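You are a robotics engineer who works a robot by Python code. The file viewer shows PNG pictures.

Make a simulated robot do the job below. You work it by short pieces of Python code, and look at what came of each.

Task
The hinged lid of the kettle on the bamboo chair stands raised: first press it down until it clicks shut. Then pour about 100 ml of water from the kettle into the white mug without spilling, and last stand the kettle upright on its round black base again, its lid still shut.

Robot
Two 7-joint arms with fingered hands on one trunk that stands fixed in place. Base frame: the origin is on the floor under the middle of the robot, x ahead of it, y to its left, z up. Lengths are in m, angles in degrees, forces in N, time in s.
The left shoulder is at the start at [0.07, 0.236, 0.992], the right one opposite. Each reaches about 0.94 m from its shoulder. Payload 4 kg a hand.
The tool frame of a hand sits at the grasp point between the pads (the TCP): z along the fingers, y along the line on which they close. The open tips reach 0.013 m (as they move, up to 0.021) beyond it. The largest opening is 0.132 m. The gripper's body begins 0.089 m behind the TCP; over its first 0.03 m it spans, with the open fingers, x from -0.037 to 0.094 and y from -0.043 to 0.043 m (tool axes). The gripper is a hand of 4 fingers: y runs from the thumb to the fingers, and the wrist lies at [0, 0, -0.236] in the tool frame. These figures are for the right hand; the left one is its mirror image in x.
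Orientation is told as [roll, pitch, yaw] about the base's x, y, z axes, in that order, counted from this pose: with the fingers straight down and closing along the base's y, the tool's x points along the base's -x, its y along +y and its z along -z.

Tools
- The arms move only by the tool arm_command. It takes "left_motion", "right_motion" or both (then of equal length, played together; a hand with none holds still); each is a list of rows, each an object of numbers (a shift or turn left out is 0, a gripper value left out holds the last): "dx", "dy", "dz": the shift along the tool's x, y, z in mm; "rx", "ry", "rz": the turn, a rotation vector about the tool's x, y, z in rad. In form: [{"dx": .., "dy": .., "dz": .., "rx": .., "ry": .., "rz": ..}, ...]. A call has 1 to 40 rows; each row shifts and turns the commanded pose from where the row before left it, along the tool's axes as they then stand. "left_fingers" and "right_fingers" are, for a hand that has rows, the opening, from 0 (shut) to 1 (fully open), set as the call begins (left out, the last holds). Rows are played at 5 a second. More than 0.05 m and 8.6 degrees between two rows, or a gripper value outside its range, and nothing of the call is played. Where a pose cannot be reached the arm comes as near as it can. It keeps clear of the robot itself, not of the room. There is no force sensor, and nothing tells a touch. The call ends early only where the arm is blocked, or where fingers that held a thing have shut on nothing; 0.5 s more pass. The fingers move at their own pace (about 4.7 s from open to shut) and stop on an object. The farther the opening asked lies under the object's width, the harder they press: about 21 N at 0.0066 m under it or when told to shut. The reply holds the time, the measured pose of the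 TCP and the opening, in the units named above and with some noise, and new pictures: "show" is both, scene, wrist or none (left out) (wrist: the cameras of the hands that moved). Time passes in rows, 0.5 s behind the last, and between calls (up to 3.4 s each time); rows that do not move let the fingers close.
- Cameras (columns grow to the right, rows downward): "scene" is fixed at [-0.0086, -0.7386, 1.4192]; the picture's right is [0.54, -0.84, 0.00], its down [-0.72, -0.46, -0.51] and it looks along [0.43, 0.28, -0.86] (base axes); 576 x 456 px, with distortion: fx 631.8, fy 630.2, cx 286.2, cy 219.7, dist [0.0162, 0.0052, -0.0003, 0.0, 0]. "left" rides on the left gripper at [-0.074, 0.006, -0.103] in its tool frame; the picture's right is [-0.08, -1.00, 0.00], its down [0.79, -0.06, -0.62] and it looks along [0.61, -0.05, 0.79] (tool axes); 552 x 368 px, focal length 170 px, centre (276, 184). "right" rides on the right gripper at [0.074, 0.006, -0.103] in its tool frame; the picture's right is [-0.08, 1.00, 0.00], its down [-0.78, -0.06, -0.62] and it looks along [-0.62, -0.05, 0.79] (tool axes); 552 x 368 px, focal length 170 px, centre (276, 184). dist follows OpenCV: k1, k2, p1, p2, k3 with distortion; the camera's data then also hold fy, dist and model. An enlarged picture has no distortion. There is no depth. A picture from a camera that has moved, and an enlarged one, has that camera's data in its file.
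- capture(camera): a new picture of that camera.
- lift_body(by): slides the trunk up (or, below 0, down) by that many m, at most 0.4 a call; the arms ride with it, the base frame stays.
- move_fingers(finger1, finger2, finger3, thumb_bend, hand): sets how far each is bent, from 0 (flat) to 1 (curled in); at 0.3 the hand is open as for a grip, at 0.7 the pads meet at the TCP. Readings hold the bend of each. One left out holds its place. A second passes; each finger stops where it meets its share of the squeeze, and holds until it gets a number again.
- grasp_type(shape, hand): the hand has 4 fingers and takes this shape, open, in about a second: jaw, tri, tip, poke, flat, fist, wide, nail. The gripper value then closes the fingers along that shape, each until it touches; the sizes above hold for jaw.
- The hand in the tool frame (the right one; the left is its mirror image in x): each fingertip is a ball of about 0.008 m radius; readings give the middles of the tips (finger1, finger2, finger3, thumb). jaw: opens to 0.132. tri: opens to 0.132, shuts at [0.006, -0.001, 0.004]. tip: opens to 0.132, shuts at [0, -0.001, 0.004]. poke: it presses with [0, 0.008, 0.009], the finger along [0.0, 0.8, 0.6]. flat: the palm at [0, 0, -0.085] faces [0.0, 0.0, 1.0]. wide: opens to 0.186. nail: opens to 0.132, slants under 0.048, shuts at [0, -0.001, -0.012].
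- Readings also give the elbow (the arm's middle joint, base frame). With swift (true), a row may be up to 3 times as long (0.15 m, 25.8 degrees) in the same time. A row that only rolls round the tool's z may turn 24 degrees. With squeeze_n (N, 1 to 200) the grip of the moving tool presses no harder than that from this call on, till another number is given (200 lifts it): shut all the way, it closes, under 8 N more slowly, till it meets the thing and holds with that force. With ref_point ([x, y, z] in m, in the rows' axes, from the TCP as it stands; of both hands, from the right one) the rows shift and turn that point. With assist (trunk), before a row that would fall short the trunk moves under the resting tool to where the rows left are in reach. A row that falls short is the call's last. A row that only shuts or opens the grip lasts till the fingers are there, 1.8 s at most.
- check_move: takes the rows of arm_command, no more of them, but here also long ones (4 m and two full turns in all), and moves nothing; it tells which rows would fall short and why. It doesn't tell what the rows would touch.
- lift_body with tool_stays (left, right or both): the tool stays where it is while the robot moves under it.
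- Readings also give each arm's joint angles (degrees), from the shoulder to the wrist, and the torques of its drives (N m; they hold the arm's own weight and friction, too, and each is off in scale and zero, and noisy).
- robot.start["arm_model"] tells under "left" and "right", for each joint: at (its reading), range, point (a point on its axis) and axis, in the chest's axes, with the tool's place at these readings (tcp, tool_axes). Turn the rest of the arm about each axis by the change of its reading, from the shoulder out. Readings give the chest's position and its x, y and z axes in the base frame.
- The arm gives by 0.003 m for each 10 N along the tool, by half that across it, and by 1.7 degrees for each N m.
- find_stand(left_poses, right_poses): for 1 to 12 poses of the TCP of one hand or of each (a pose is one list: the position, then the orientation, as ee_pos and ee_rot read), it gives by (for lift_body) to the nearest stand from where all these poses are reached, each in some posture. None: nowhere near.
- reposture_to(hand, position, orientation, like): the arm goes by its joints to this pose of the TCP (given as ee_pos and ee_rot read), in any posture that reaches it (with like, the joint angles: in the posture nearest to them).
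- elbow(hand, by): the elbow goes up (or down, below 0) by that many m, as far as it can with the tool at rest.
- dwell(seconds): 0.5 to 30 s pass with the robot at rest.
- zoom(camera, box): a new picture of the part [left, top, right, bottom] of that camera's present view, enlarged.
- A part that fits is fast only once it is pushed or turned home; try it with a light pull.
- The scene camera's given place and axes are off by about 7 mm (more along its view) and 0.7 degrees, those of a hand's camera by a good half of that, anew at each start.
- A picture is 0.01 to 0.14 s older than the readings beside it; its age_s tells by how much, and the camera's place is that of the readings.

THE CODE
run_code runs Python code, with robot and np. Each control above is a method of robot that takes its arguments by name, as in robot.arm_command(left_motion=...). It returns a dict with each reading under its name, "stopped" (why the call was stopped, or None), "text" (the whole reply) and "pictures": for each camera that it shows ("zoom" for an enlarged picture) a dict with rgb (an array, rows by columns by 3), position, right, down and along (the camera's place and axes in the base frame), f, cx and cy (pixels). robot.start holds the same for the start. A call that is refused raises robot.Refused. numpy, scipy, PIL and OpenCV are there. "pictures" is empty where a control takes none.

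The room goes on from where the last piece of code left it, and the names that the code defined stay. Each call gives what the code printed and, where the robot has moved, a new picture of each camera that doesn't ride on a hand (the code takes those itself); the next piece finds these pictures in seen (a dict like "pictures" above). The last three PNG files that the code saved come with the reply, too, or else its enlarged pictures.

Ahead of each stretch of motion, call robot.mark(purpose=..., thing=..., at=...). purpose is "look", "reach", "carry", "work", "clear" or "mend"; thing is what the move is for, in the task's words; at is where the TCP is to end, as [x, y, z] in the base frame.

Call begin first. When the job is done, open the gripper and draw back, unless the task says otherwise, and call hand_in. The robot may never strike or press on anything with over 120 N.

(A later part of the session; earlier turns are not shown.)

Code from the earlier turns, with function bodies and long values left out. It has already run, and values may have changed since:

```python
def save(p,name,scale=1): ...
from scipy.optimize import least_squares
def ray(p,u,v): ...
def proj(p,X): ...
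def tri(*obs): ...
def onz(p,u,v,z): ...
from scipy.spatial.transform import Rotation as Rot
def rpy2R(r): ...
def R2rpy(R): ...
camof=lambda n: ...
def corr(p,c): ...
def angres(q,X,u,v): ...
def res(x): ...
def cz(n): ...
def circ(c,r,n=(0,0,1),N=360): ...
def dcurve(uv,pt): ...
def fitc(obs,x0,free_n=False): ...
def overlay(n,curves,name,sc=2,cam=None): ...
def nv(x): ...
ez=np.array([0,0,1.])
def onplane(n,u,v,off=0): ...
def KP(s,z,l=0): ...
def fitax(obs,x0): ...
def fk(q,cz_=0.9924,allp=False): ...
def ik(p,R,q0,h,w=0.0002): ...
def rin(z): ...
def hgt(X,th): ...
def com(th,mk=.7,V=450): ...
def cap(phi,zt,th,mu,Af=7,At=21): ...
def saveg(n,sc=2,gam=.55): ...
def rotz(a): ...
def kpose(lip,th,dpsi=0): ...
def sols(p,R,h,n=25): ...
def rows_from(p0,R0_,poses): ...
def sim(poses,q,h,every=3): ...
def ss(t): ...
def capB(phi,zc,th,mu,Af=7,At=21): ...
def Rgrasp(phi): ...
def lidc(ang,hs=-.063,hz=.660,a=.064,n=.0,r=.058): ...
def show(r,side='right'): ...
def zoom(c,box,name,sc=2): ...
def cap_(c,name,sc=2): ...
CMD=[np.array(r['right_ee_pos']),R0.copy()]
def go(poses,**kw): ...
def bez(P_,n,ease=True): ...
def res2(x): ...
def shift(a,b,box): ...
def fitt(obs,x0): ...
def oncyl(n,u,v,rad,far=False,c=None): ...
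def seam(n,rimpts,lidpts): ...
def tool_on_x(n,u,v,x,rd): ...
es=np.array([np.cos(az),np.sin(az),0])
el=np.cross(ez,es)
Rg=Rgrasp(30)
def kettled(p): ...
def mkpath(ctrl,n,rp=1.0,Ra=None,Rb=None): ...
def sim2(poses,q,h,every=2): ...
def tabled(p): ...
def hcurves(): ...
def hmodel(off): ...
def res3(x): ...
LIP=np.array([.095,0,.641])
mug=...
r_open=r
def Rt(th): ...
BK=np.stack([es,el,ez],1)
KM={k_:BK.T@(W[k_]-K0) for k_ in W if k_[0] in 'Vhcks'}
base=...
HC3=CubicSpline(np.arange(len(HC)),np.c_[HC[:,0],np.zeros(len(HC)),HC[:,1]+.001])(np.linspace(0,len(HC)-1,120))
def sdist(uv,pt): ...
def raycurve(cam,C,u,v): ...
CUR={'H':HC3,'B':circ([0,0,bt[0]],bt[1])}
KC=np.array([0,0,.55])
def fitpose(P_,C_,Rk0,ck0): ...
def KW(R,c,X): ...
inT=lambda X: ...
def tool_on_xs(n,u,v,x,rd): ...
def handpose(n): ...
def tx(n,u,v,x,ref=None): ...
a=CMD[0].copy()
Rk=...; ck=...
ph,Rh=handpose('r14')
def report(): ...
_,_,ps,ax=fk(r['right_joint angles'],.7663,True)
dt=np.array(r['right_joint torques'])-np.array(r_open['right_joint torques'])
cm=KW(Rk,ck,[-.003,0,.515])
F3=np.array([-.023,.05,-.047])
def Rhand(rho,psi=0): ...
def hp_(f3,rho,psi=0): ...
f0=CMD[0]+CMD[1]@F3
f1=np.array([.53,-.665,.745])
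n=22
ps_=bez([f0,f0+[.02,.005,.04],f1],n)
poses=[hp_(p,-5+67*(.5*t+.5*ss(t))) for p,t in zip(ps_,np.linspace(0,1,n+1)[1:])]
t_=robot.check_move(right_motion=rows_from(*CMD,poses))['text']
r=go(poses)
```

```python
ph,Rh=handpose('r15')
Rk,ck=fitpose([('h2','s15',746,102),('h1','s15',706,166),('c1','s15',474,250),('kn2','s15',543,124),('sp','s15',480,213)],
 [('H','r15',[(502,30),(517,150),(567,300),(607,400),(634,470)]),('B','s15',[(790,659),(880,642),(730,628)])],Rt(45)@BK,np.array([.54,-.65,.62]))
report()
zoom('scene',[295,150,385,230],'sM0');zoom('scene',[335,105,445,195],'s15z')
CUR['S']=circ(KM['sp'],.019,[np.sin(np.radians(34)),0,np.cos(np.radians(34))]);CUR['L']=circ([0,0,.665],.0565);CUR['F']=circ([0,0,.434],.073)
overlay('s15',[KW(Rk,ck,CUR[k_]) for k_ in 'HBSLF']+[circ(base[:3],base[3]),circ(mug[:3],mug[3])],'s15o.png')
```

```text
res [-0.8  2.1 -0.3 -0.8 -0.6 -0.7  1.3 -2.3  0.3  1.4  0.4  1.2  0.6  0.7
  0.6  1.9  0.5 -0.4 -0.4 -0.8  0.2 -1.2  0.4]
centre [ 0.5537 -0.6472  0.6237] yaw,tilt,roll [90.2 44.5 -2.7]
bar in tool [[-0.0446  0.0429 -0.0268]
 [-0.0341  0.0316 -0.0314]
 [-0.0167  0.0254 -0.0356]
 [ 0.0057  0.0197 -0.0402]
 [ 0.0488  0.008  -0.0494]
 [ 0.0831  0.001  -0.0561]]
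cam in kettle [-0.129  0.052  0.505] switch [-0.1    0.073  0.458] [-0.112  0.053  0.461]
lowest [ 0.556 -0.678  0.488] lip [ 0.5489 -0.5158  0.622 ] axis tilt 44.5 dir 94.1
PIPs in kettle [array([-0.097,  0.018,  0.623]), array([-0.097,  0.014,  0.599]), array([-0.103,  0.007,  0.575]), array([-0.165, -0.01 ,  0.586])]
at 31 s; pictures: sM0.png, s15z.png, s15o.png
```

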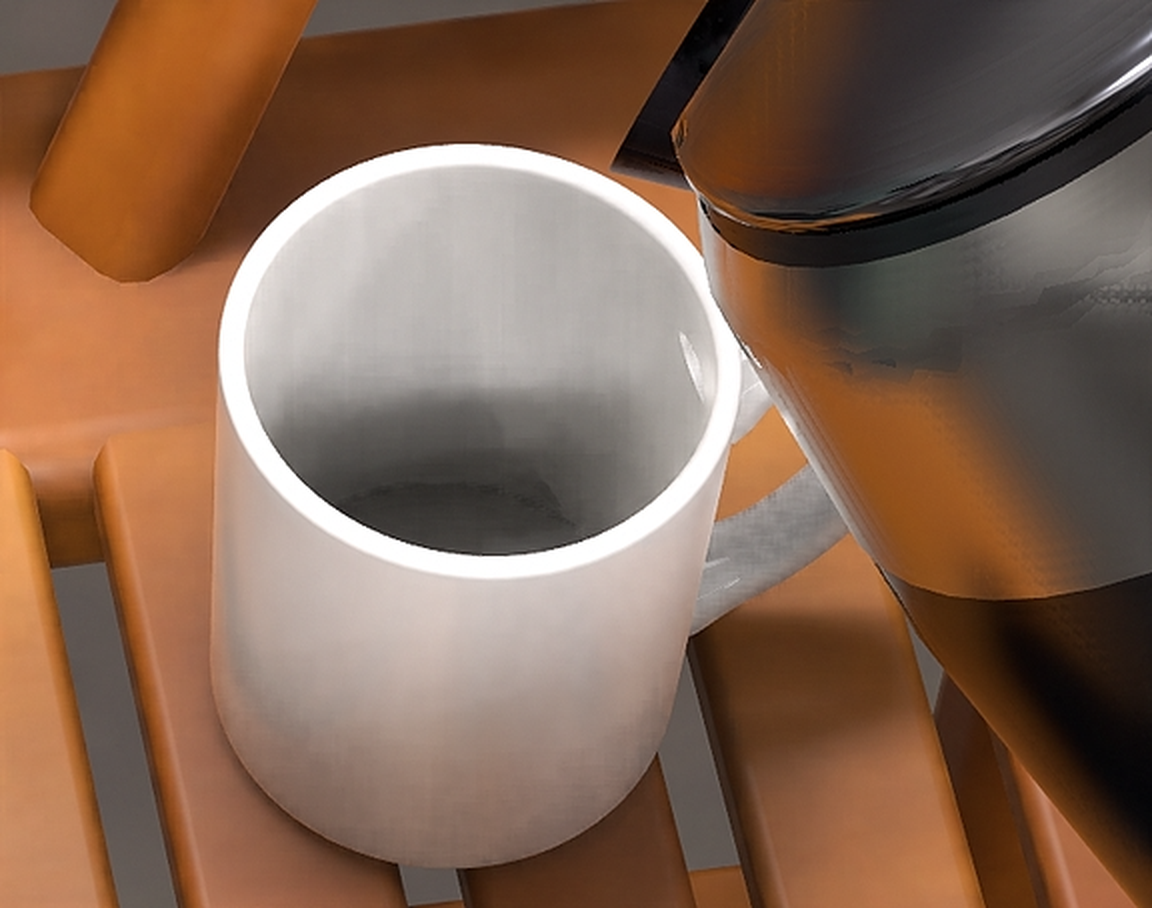

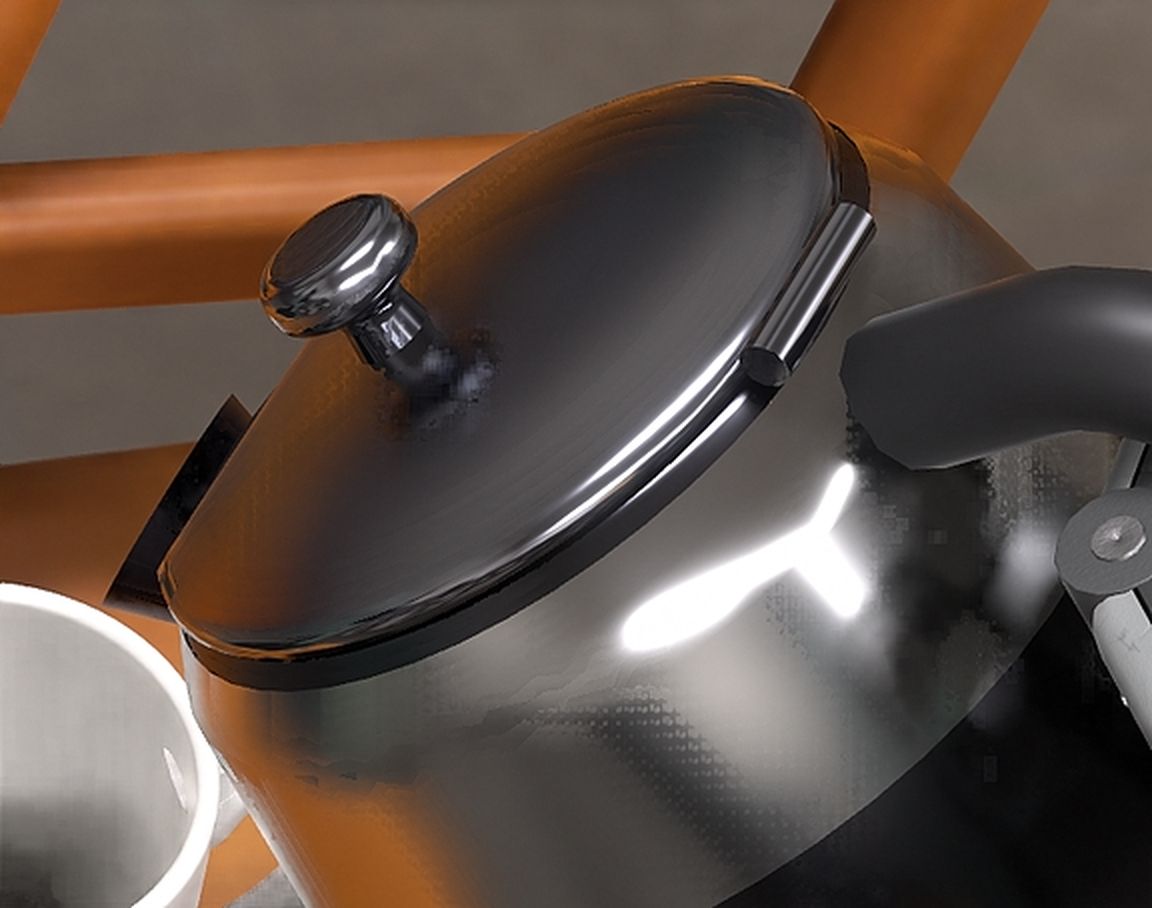

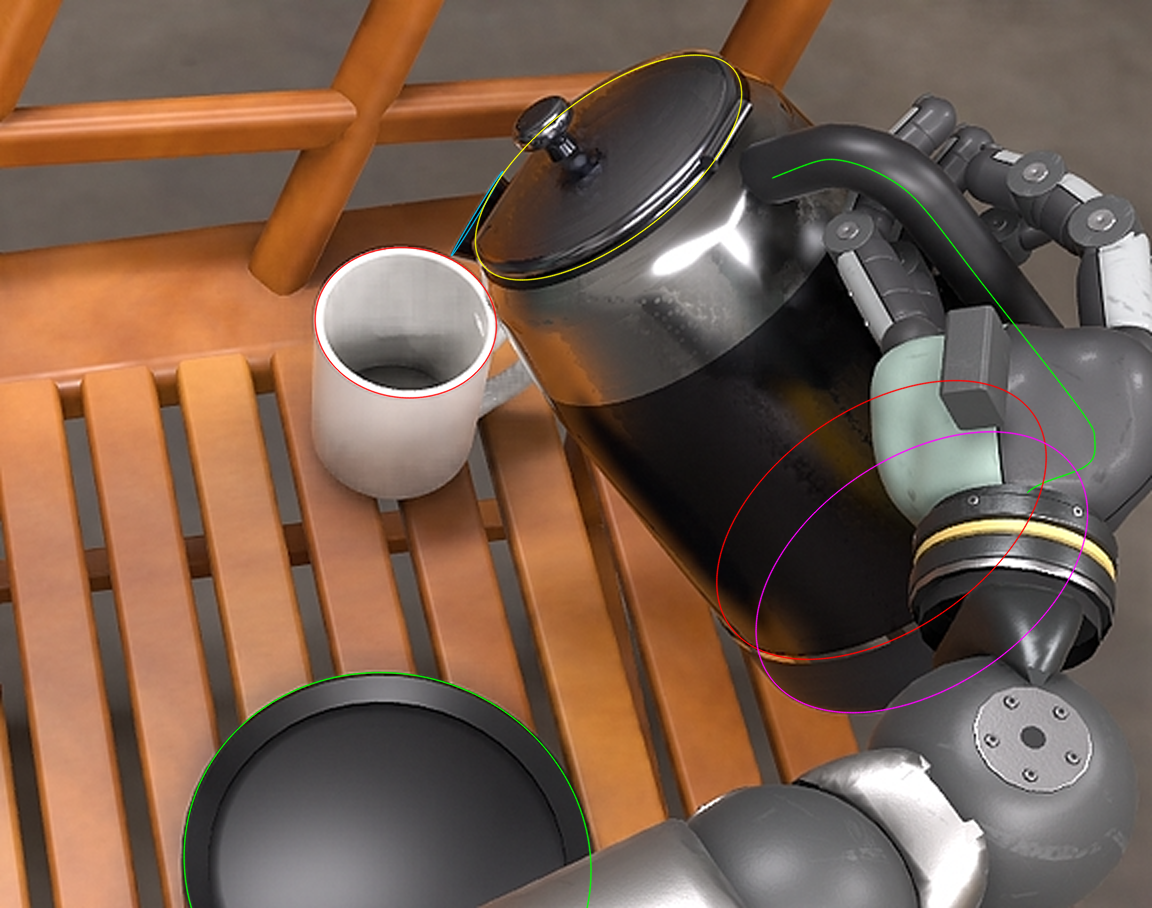

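```python
MC=np.array([mug[0],mug[1],0]);print('mug floor edge',oncyl('sM0',450,484,.0359,True,MC),oncyl('sM0',450,484,.031,True,MC),'inner rim',oncyl('sM0',470,166,.0359,True,MC))
STATE_T=(Rh.T@Rk,Rh.T@(ck-ph));POSE15=(CMD[0].copy(),CMD[1].copy())
def tiltdir(R): return np.degrees(np.arccos(R[2,2])),np.degrees(np.arctan2(R[1,2],R[0,2]))
def kmove(lip1,dth,dpsi,n,mid=None,ease=True):
    lip0=KW(Rk,ck,LIP);th,ps=tiltdir(Rk);axl=np.array([-np.sin(np.radians(ps)),np.cos(np.radians(ps)),0])
    L=bez([lip0,lip1] if mid is None else [lip0,mid,lip1],n,ease);out=[];ks=[]
    for p,t in zip(L,np.linspace(0,1,n+1)[1:]):
        e=.5*t+.5*ss(t) if ease else t;D_=rotz(dpsi*e)@Rot.from_rotvec(axl*np.radians(dth*e)).as_matrix()
        out.append((p+D_@(CMD[0]-lip0),D_@CMD[1]));ks.append((D_@Rk,p+D_@(ck-lip0)))
    return out,ks
BODY=np.concatenate([circ([0,0,z],np.interp(z,[.432,.47,.6,.64,.66],[.074,.074,.069,.065,.058]),N=48) for z in np.linspace(.432,.66,30)]+[CUR['S'][::10]])
MUGP=np.concatenate([circ(mug[:3],.04,N=60),[onz(cz('sM0'),u/2,v/2,z) for u,v,z in [(760,330,.503),(820,320,.507),(880,345,.505),(920,400,.495)]]])
def clear(ks):
    o=[]
    for R,c in ks:
        B=KW(R,c,BODY);o.append((round(float(np.linalg.norm(B[:,None]-MUGP[None],axis=2).min()),3),round(float(B[:,2].min()-.418),3)))
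    print('clear mug,seat',o)
dirv=lambda a:np.array([np.cos(np.radians(a)),np.sin(np.radians(a)),0])
lip1=MC-dirv(106)*.007+ez*.555
poses,ks=kmove(lip1,11.5,12,12,mid=lip1+ez*.055);clear(ks)
sim2(poses,r['right_joint angles'],.7663,4)
t_=robot.check_move(right_motion=rows_from(*CMD,poses))['text'];assert t_.startswith('every'),t_
robot.mark(purpose='carry',thing='kettle',at=poses[-1][0].tolist())
r=go(poses);Rk,ck=ks[-1]
cap_('right','r16');saveg('r16');zoom('scene',[280,105,500,280],'s16');zoom('scene',[295,150,385,230],'sM1')
overlay('s16',[KW(Rk,ck,CUR[k_]) for k_ in 'HBSLF'],'s16.png');overlay('r16',[KW(Rk,ck,HC3[20:90])],'r16.png')
```

```text
mug floor edge [ 0.60154632 -0.46975702  0.42328186] [ 0.5970654  -0.4717715   0.43076048] inner rim [ 0.60002108 -0.46716447  0.51414057]
clear mug,seat [(0.091, 0.07), (0.088, 0.07), (0.085, 0.07), (0.081, 0.069), (0.077, 0.067), (0.072, 0.064), (0.067, 0.06), (0.062, 0.056), (0.056, 0.051), (0.05, 0.046), (0.045, 0.041), (0.041, 0.038)]
0 [ 95.  95. -98.  67.   3.  48. -32.] 0.0 ket 0.103 tab 0.194
4 [ 95.  90. -97.  64.   2.  51. -36.] 0.0 ket 0.112 tab 0.211
8 [ 93.  86. -99.  61.   5.  54. -39.] 0.0 ket 0.123 tab 0.228
11 [ 90.  84. -99.  59.   9.  57. -39.] 0.0 ket 0.127 tab 0.236
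t 34.0 stopped None
  ee_pos [0.645, -0.6358, 0.7196]
  ee_rot [-85.4, -47.3, 117.9]
  finger_gap 0.0145
  bend [0.76, 0.57, 0.58, 1.0]
  fingertips [[0.0229, 0.001, -0.0043], [-0.0002, 0.0271, 0.0104], [-0.0229, 0.029, 0.0041], [0.0, 0.0192, -0.0057]]
  joint angles [89.0, 85.5, -94.9, 61.3, 3.9, 55.4, -42.4]
  joint torques [19.37, -0.04, 16.94, 0.65, 3.87, -0.04, 0.21]
  elbow [0.1284, -0.578, 0.7622]
  chest [0.0027, -0.003, 0.7665]
  err mm [ 0.2  0.7 -0.1] deg [ 0.39  0.28 -0.14]
at 34 s; pictures: scene, sM1.png, s16.png, r16.png
```

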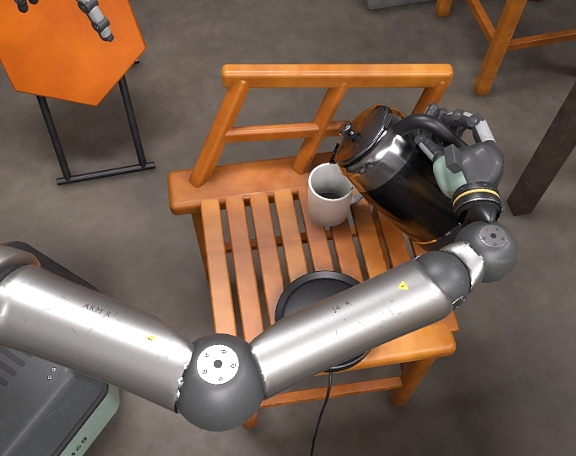

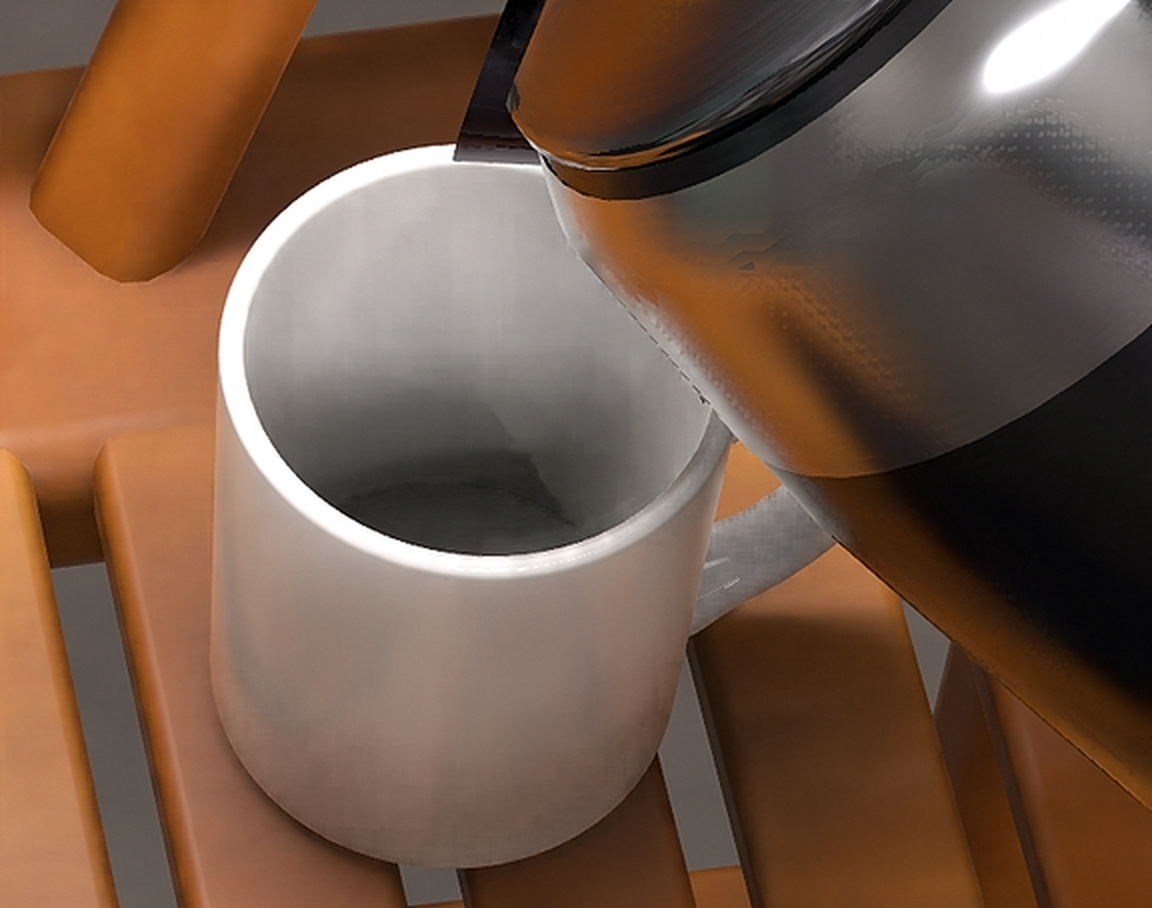

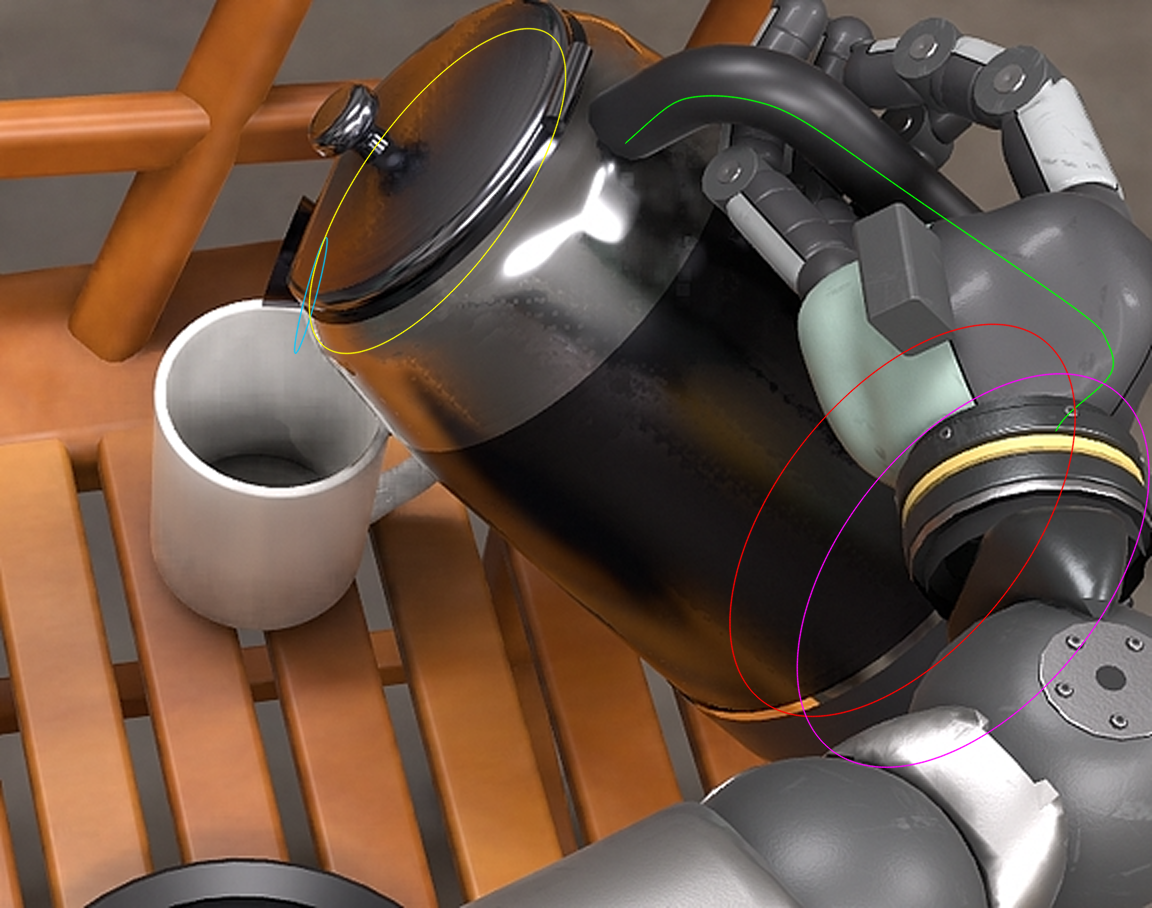

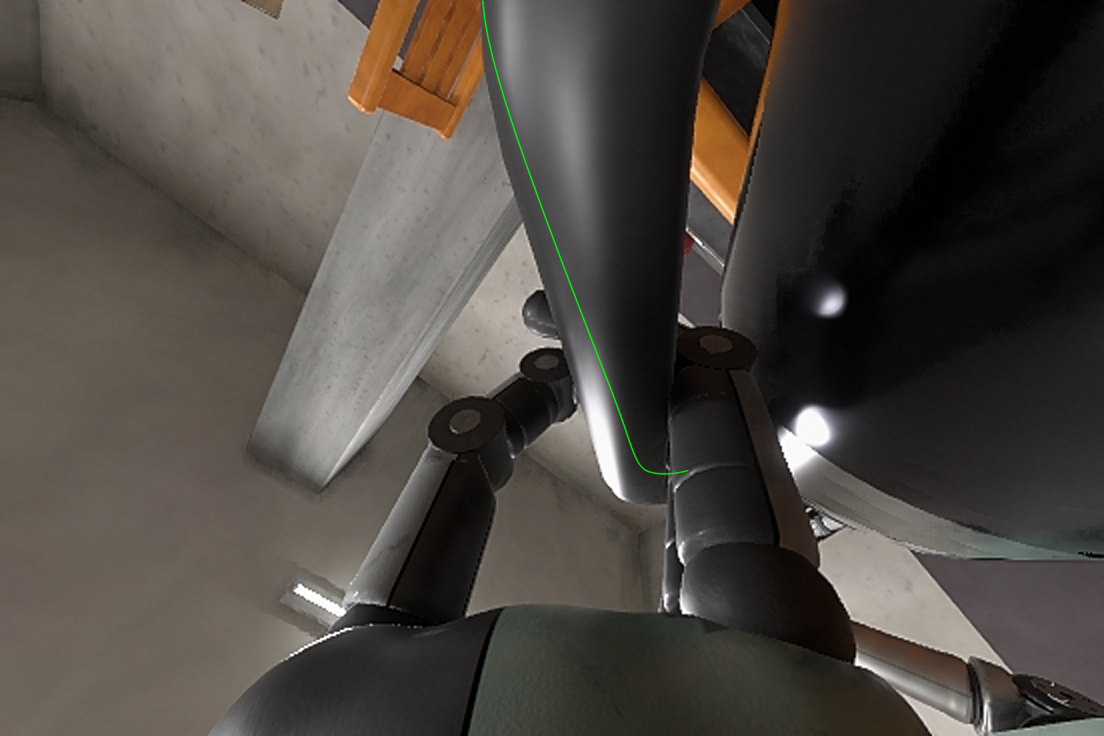

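```python
ph,Rh=handpose('r16')
def hmid(n,pairs):
    out=[]
    for a,b in pairs:
        c=cz(n);d=ray(c,a[0]/2,a[1]/2)[1]+ray(c,b[0]/2,b[1]/2)[1];out.append(tuple(proj(c,c['position']+d)[0]*2))
    return out
Rk,ck=fitpose([('h2','s16',582,45),('h1','s16',551,128),('c1','s16',288,280),('kn2','s16',343,121),('sp','s16',284,251)],
 [('H','r16',hmid('r16',[((492,100),(697,100)),((524,230),(686,230)),((563,340),(677,340)),((593,450),(668,450))])),('B','s16',[(760,716),(850,681),(920,630),(700,704)])],Rk,ck)
report()
_,_,ps,ax=fk(r['right_joint angles'],.7663,True)
for zc_ in(.51,.53): print([round(float(ax[i]@np.cross(KW(Rk,ck,[.008,0,zc_])-ps[i],ez)),3) for i in range(7)])
```

```text
res [-0.7  1.1 -0.3 -0.1 -1.6 -0.5  0.1 -0.1  0.   1.5  0.2  1.2  0.5  0.
  0.3 -0.  -0.5 -0.1 -0.3  0.8 -1.3 -1.4  0.7]
centre [ 0.5999 -0.6068  0.5831] yaw,tilt,roll [101.2  49.7  -1.7]
bar in tool [[-0.0406  0.0398 -0.0254]
 [-0.029   0.0298 -0.0304]
 [-0.0112  0.0256 -0.0347]
 [ 0.0117  0.0224 -0.0397]
 [ 0.0557  0.0155 -0.0494]
 [ 0.0905  0.0123 -0.0564]]
cam in kettle [-0.141  0.049  0.511] switch [-0.1    0.073  0.458] [-0.112  0.053  0.461]
lowest [ 0.609 -0.649  0.451] lip [ 0.5719 -0.479   0.5694] axis tilt 49.8 dir 103.4
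PIPs in kettle [array([-0.098,  0.02 ,  0.625]), array([-0.1  ,  0.015,  0.602]), array([-0.108,  0.007,  0.579]), array([-0.169, -0.01 ,  0.596])]
[0.537, 0.007, 0.504, -0.009, 0.179, -0.001, 0.019]
[0.534, 0.007, 0.502, -0.008, 0.17, -0.001, 0.034]
at 34 s; pictures: none, as the robot has not moved
```

```python
PV=np.array([.023,.028,-.043]);HIST=[(CMD[0].copy(),CMD[1].copy(),Rk,ck)]
def rollstep(drho,n,shift_=(0,0,0),undip=0,dpsi=0):
    pv=CMD[0]+CMD[1]@PV;zt=CMD[1][:,2];hx=np.cross(zt,ez);hx/=np.linalg.norm(hx);out=[]
    for t in np.linspace(0,1,n+1)[1:]:
        e=.5*t+.5*ss(t)
        R=rotz(dpsi*e)@Rot.from_rotvec(hx*np.radians(undip*e)).as_matrix()@CMD[1]@Rot.from_rotvec([0,0,-np.radians(drho*e)]).as_matrix()
        out.append((pv+np.array(shift_)*e-R@PV,R))
    return out
def look(k):
    cap_('right','r%d'%k);saveg('r%d'%k);zoom('scene',[280,105,500,280],'s%d'%k);zoom('scene',[295,150,385,230],'sM%d'%k)
print(CMD[1][:,2])
poses=rollstep(20,8,(-.002,0,0),undip=3);print(poses[-1][1])
sim2(poses,r['right_joint angles'],.7663,4)
robot.mark(purpose='work',thing='pour water from the kettle into the white mug',at=poses[-1][0].tolist())
r=go(poses);look(17)
```

```text
[ 0.8523083   0.52027674 -0.05369058]
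[[ 0.46406939 -0.23687843  0.85353864]
 [-0.76140891  0.38572856  0.52102778]
 [-0.45265447 -0.89168497 -0.00135653]]
0 [ 87.  84. -95.  59.   7.  56. -42.] 0.0 ket 0.128 tab 0.235
4 [ 86.  86. -96.  62.  13.  55. -50.] 0.0 ket 0.129 tab 0.232
7 [ 85.  86. -96.  63.  17.  54. -55.] 0.0 ket 0.129 tab 0.231
t 36.1 stopped None
  ee_pos [0.6365, -0.6261, 0.7202]
  ee_rot [-89.9, -27.2, 121.4]
  finger_gap 0.0131
  bend [0.74, 0.57, 0.63, 1.0]
  fingertips [[0.024, 0.0037, -0.0038], [0.0005, 0.0267, 0.0115], [-0.0235, 0.0208, 0.0037], [0.0007, 0.0188, -0.0076]]
  joint angles [86.4, 87.6, -96.4, 65.1, 14.6, 53.3, -56.3]
  joint torques [18.32, 0.34, 17.56, -0.21, 4.38, -0.37, -0.13]
  elbow [0.1146, -0.5806, 0.7606]
  chest [0.0027, -0.003, 0.7664]
  err mm [ 1.8  0.6 -1.3] deg [0.24 0.16 0.04]
at 36 s; pictures: scene, r17.png, s17.png, sM17.png
```

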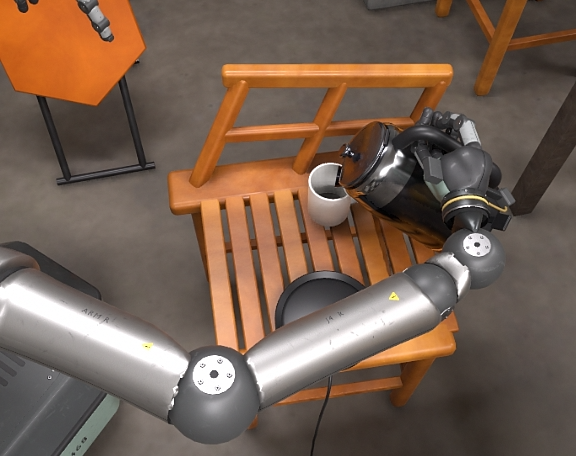

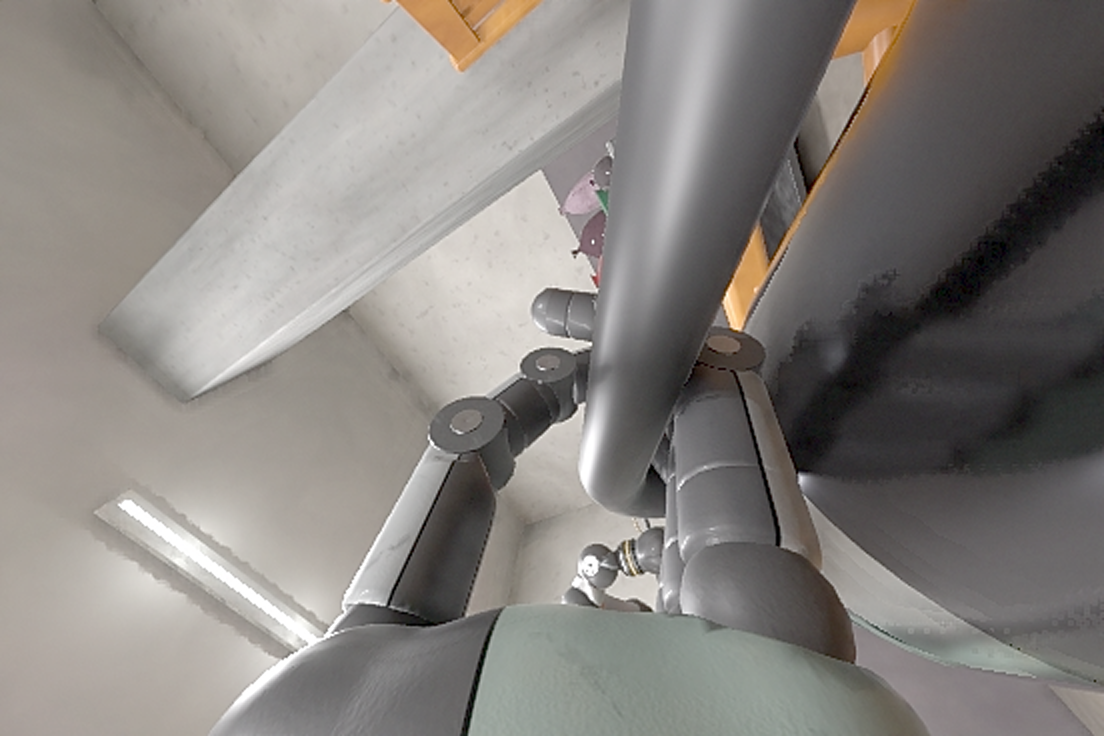

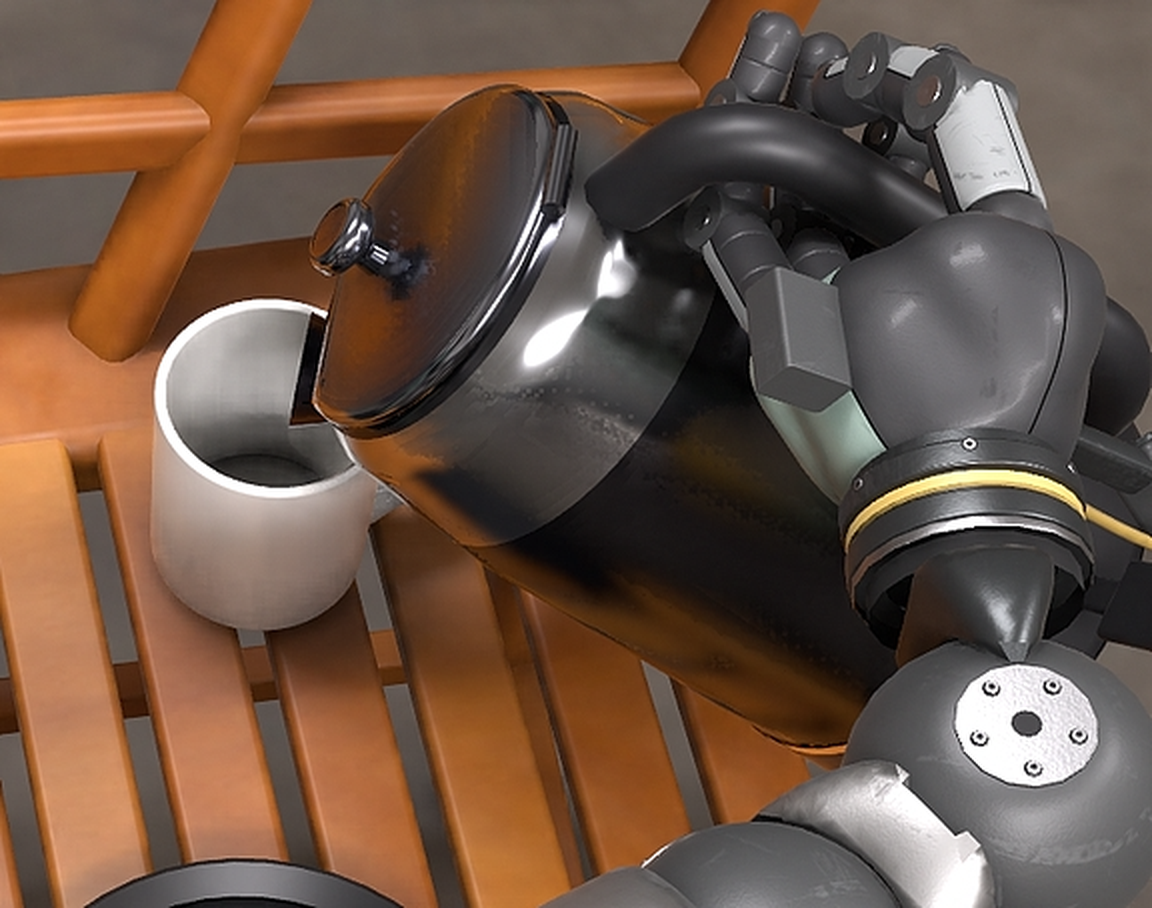

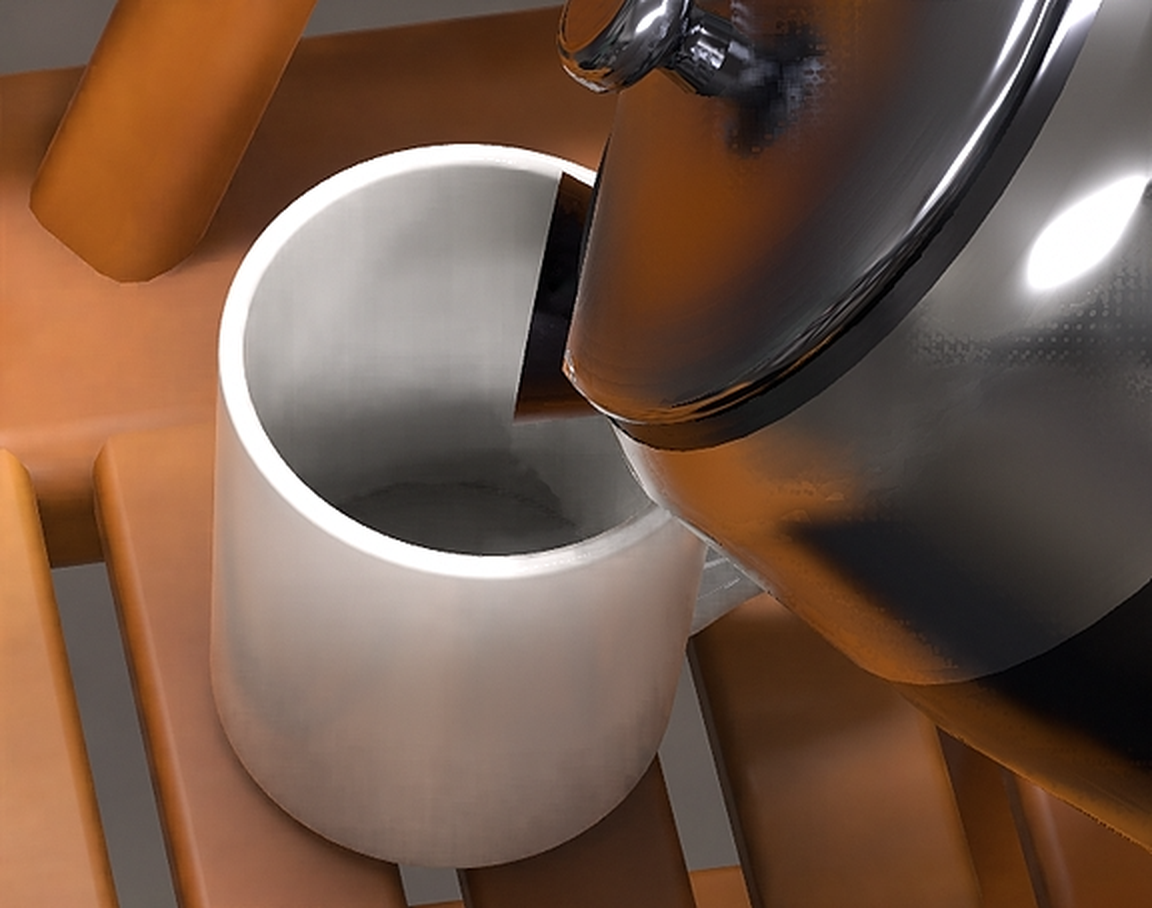

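```python
ph,Rh=handpose('r17')
Rk,ck=fitpose([('h2','s17',567,127),('h1','s17',553,211),('c1','s17',313,401),('kn2','s17',342,238),('sp','s17',300,370),('sw','s17',1160,650)][:5],
 [('H','r17',hmid('r17',[((624,50),(815,100)),((608,200),(752,235)),((596,320),(703,345)),((584,430),(658,445))])),('B','s17',[(820,750),(775,738)])],Rk,ck)
report();HIST.append((CMD[0].copy(),CMD[1].copy(),Rk,ck));clear([(Rk,ck)])
print('lip-mug',KW(Rk,ck,LIP)-mug[:3]);print('DIP3',(Rk.T@(ph+Rh@np.array([-.023,.035,-.019])-ck)+KC).round(3))
overlay('s17',[KW(Rk,ck,CUR[k_]) for k_ in 'HBSLF']+[KW(Rk,ck,[KM['sw']])],'s17o.png');overlay('r17',[KW(Rk,ck,HC3[10:80])],'r17o.png')
```

```text
res [-0.7  1.1 -0.3  0.1 -0.8 -0.1 -0.3 -0.4 -0.3  1.1  0.3  0.9 -0.4 -0.
 -0.3 -0.  -0.1  0.   0.1  0.3 -0.2]
centre [ 0.5979 -0.6223  0.5676] yaw,tilt,roll [110.1  55.   -0.7]
bar in tool [[-0.034   0.0313 -0.0264]
 [-0.0199  0.024  -0.0293]
 [-0.0013  0.024  -0.0324]
 [ 0.022   0.0262 -0.036 ]
 [ 0.0669  0.0297 -0.043 ]
 [ 0.1018  0.0346 -0.0483]]
cam in kettle [-0.152  0.06   0.528] switch [-0.1    0.073  0.458] [-0.112  0.053  0.461]
lowest [ 0.617 -0.674  0.44 ] lip [ 0.5526 -0.5015  0.5419] axis tilt 55.0 dir 110.9
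PIPs in kettle [array([-0.089,  0.02 ,  0.629]), array([-0.098,  0.016,  0.608]), array([-0.113,  0.01 ,  0.587]), array([-0.17 ,  0.005,  0.619])]
clear mug,seat [(0.032, 0.021)]
lip-mug [-0.01728194 -0.01481113  0.02789457]
DIP3 [-0.101 -0.009  0.636]
at 36 s; pictures: s17o.png, r17o.png
```

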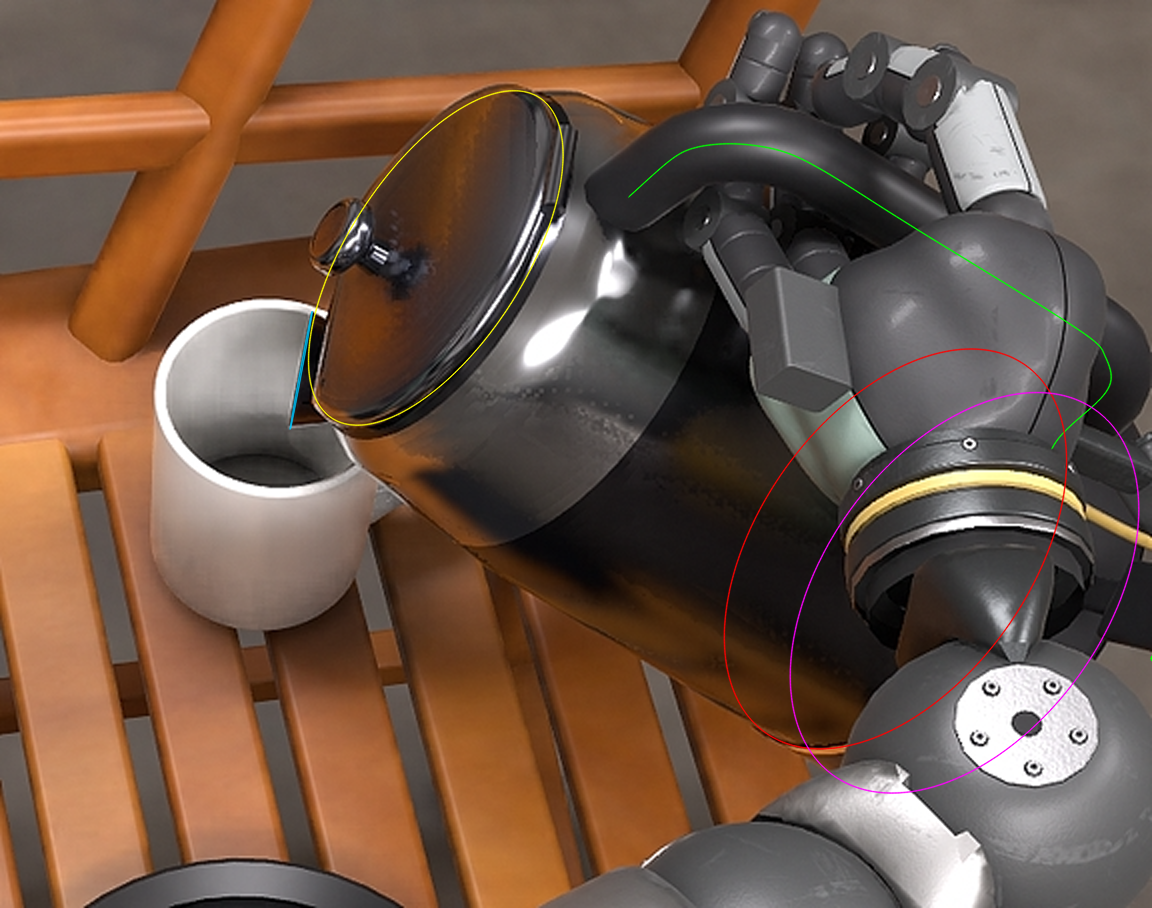

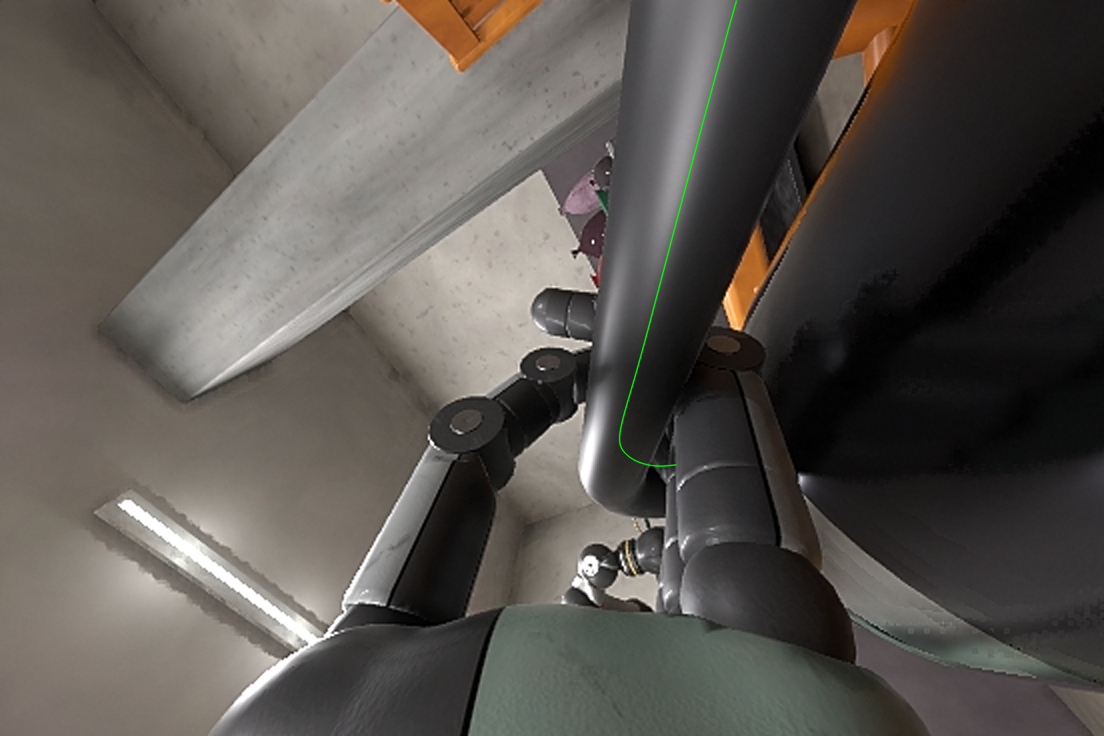

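```python
C0=np.array([KP(x[0],x[2]) for x in HC3])
print('calib',[round(raycurve(cz('rK0'),C0,u/2,v/2)*1000,1) for u,v in [(440,200),(519,200),(500,322),(560,287),(560,388),(605,342),(625,455),(655,400),(680,481),(470,75),(560,125)]])
def fitpose(P_,C_,Rk0,ck0,S_=()):
    def f(x):
        R=Rot.from_rotvec(x[3:]).as_matrix()@Rk0;c=ck0+x[:3];rr=[]
        for k_,n,u,v in P_:
            o,d=ray(cz(n),u/2,v/2);rr+=list(np.cross(d,c+R@(KM[k_]-KC)-o)*1000)
        for k_,n,L in C_:
            C=c+(CUR[k_]-KC)@R.T;rr+=[raycurve(cz(n),C,u/2,v/2)*1000 for u,v in L]
        for n,L in S_:
            C=c+(HC3-KC)@R.T;rr+=[(abs(raycurve(cz(n),C,u/2,v/2))-.0113)*1500 for u,v in L]
        return rr
    s=least_squares(f,np.zeros(6),x_scale=[.01]*3+[.1]*3);print('res',np.round(s.fun,1))
    R=Rot.from_rotvec(s.x[3:]).as_matrix()@Rk0;c=ck0+s.x[:3];print('centre',c.round(4),'yaw,tilt,roll',Rot.from_matrix(R).as_euler('ZYX',degrees=True).round(1));return R,c
Rk,ck=fitpose([('h2','s17',567,127),('h1','s17',553,211),('c1','s17',313,401),('kn2','s17',342,238),('sp','s17',300,370)],
 [('B','s17',[(820,750),(775,738)])],Rk,ck,[('r17',[(624,50),(815,100),(608,200),(752,235),(596,320),(703,345),(584,430),(581,470),(610,508),(650,516)]),('s17',[(740,103),(860,146),(720,186),(640,140),(930,196)])])
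report();HIST[-1]=(CMD[0].copy(),CMD[1].copy(),Rk,ck);clear([(Rk,ck)])
print('lip-mug',KW(Rk,ck,LIP)-mug[:3])
print('f1 PIP',tx('r17',723,344,.0335),'th',tx('r17',466,420,.0122),tx('r17',548,362,.0112))
print('scene check',proj(cz('s17'),[ph+Rh@np.r_[-.0122,tx('r17',466,420,.0122)],ph+Rh@np.r_[-.0112,tx('r17',548,362,.0112)],ph+Rh@np.array(r['right_fingertips'][2])])*2,(930,90),(870,63),(773,38))
overlay('s17',[KW(Rk,ck,CUR[k_]) for k_ in 'HBSLF']+[KW(Rk,ck,[KM['sw']])],'s17o.png');overlay('r17',[KW(Rk,ck,HC3[10:80])],'r17o.png')
```

```text
calib [np.float64(-9.5), np.float64(12.1), np.float64(-12.0), np.float64(10.8), np.float64(-13.8), np.float64(10.7), np.float64(-14.6), np.float64(11.5), np.float64(-12.0), np.float64(-9.2), np.float64(13.1)]
res [-0.8  1.6 -0.3  0.1  0.3  0.2  0.7 -0.2  0.4  1.8  0.3  1.3  0.7 -0.8
  0.2 -0.5 -1.1  0.1  1.  -0.4  0.7 -0.9  0.6 -2.1 -0.3  1.5  0.9  2.1
  1.4 -1.9 -1.1 -0.3]
centre [ 0.5944 -0.6227  0.5719] yaw,tilt,roll [108.1  54.9  -2.3]
bar in tool [[-0.0373  0.0281 -0.0317]
 [-0.0233  0.0209 -0.0349]
 [-0.0047  0.0209 -0.0379]
 [ 0.0186  0.0231 -0.0416]
 [ 0.0635  0.0267 -0.0486]
 [ 0.0984  0.0318 -0.0539]]
cam in kettle [-0.15   0.054  0.525] switch [-0.1    0.073  0.458] [-0.112  0.053  0.461]
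lowest [ 0.614 -0.674  0.444] lip [ 0.5508 -0.5012  0.5466] axis tilt 54.9 dir 110.9
PIPs in kettle [array([-0.086,  0.015,  0.626]), array([-0.095,  0.011,  0.605]), array([-0.11 ,  0.005,  0.584]), array([-0.166, -0.001,  0.616])]
clear mug,seat [(0.036, 0.026)]
lip-mug [-0.01908622 -0.01459693  0.03259784]
f1 PIP [ 0.0401 -0.0476] th [-0.0201 -0.0443] [ 0.0014 -0.02  ]
scene check [[922.87045673 115.77723332]
 [862.23498649  90.75776601]
 [773.01441589  50.0339396 ]] (930, 90) (870, 63) (773, 38)
at 36 s; pictures: s17o.png, r17o.png
```

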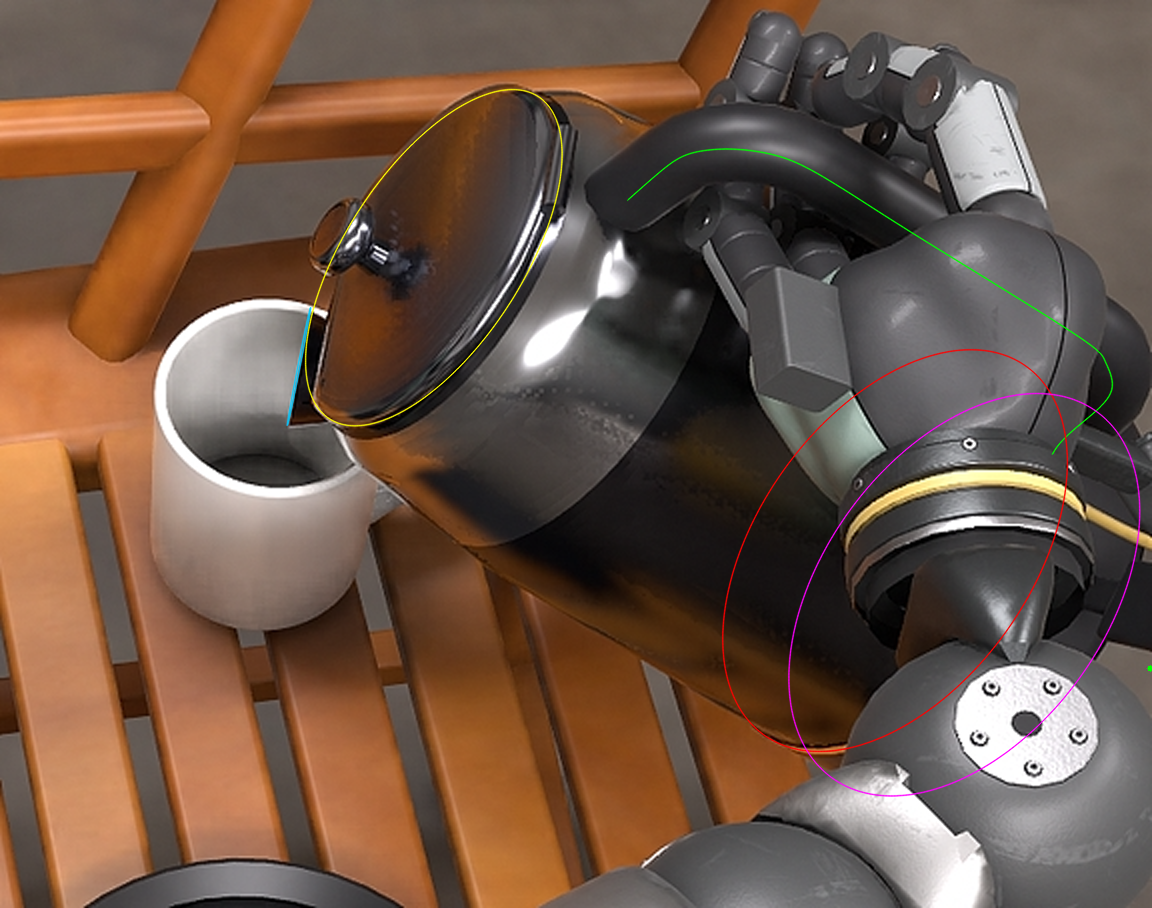

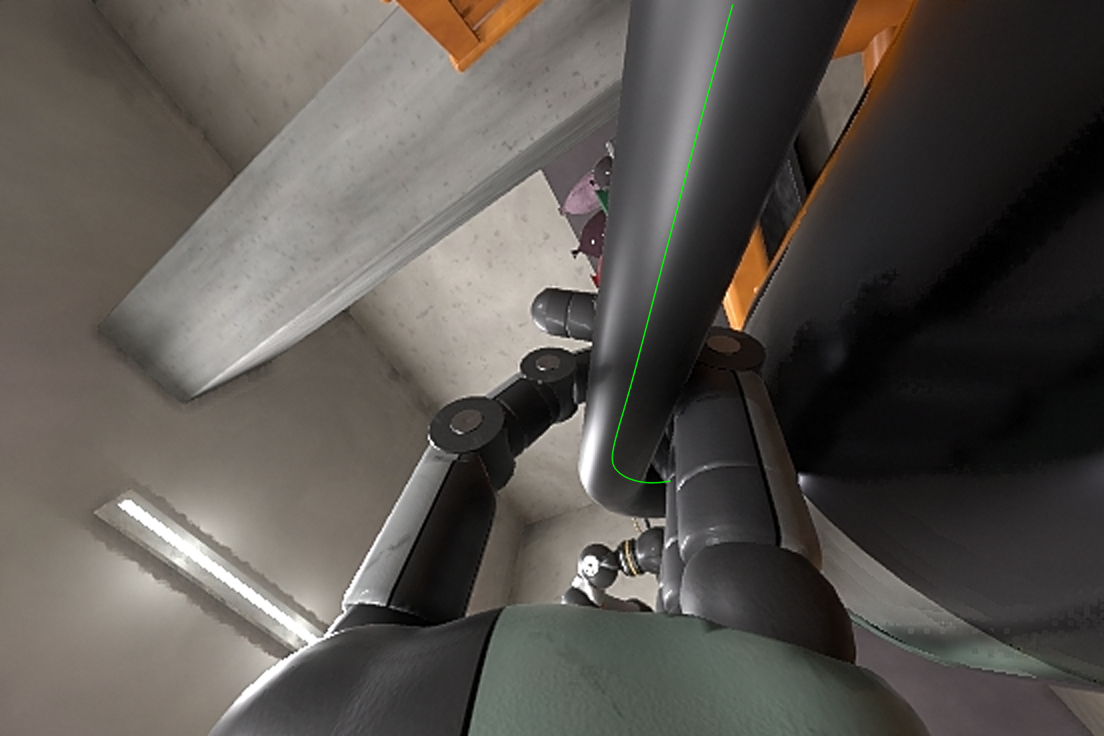

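```python
poses=rollstep(24,9,-el*.024+es*.006+ez*.005,dpsi=-4)
sim2(poses,r['right_joint angles'],.7663,4)
t_=robot.check_move(right_motion=rows_from(*CMD,poses))['text'];assert t_.startswith('every'),t_
robot.mark(purpose='work',thing='pour water from the kettle into the white mug',at=poses[-1][0].tolist())
ck=ck-el*.024+es*.006+ez*.005
r=go(poses);look(18)
```

```text
0 [ 85.  87. -97.  64.  17.  53. -57.] 0.0 ket 0.13 tab 0.232
4 [ 87.  88. -98.  69.  14.  48. -71.] 0.0 ket 0.136 tab 0.236
8 [ 88.  88. -98.  72.  13.  43. -83.] 0.0 ket 0.142 tab 0.242
t 38.5 stopped None
  ee_pos [0.6522, -0.6032, 0.7196]
  ee_rot [-89.9, -3.5, 117.2]
  finger_gap 0.0126
  bend [0.73, 0.57, 0.64, 1.0]
  fingertips [[0.023, 0.0059, -0.0025], [0.0005, 0.0267, 0.0115], [-0.0233, 0.0184, 0.004], [-0.0008, 0.02, -0.0078]]
  joint angles [87.3, 89.4, -96.3, 73.9, 11.0, 42.5, -83.5]
  joint torques [18.58, 0.13, 18.21, 0.68, 5.13, -0.2, -0.6]
  elbow [0.1024, -0.5815, 0.7629]
  chest [0.0027, -0.0029, 0.7664]
  err mm [ 1.3 -0.  -0.6] deg [ 0.51  0.29 -0.2 ]
at 42 s; pictures: scene, r18.png, s18.png, sM18.png
```

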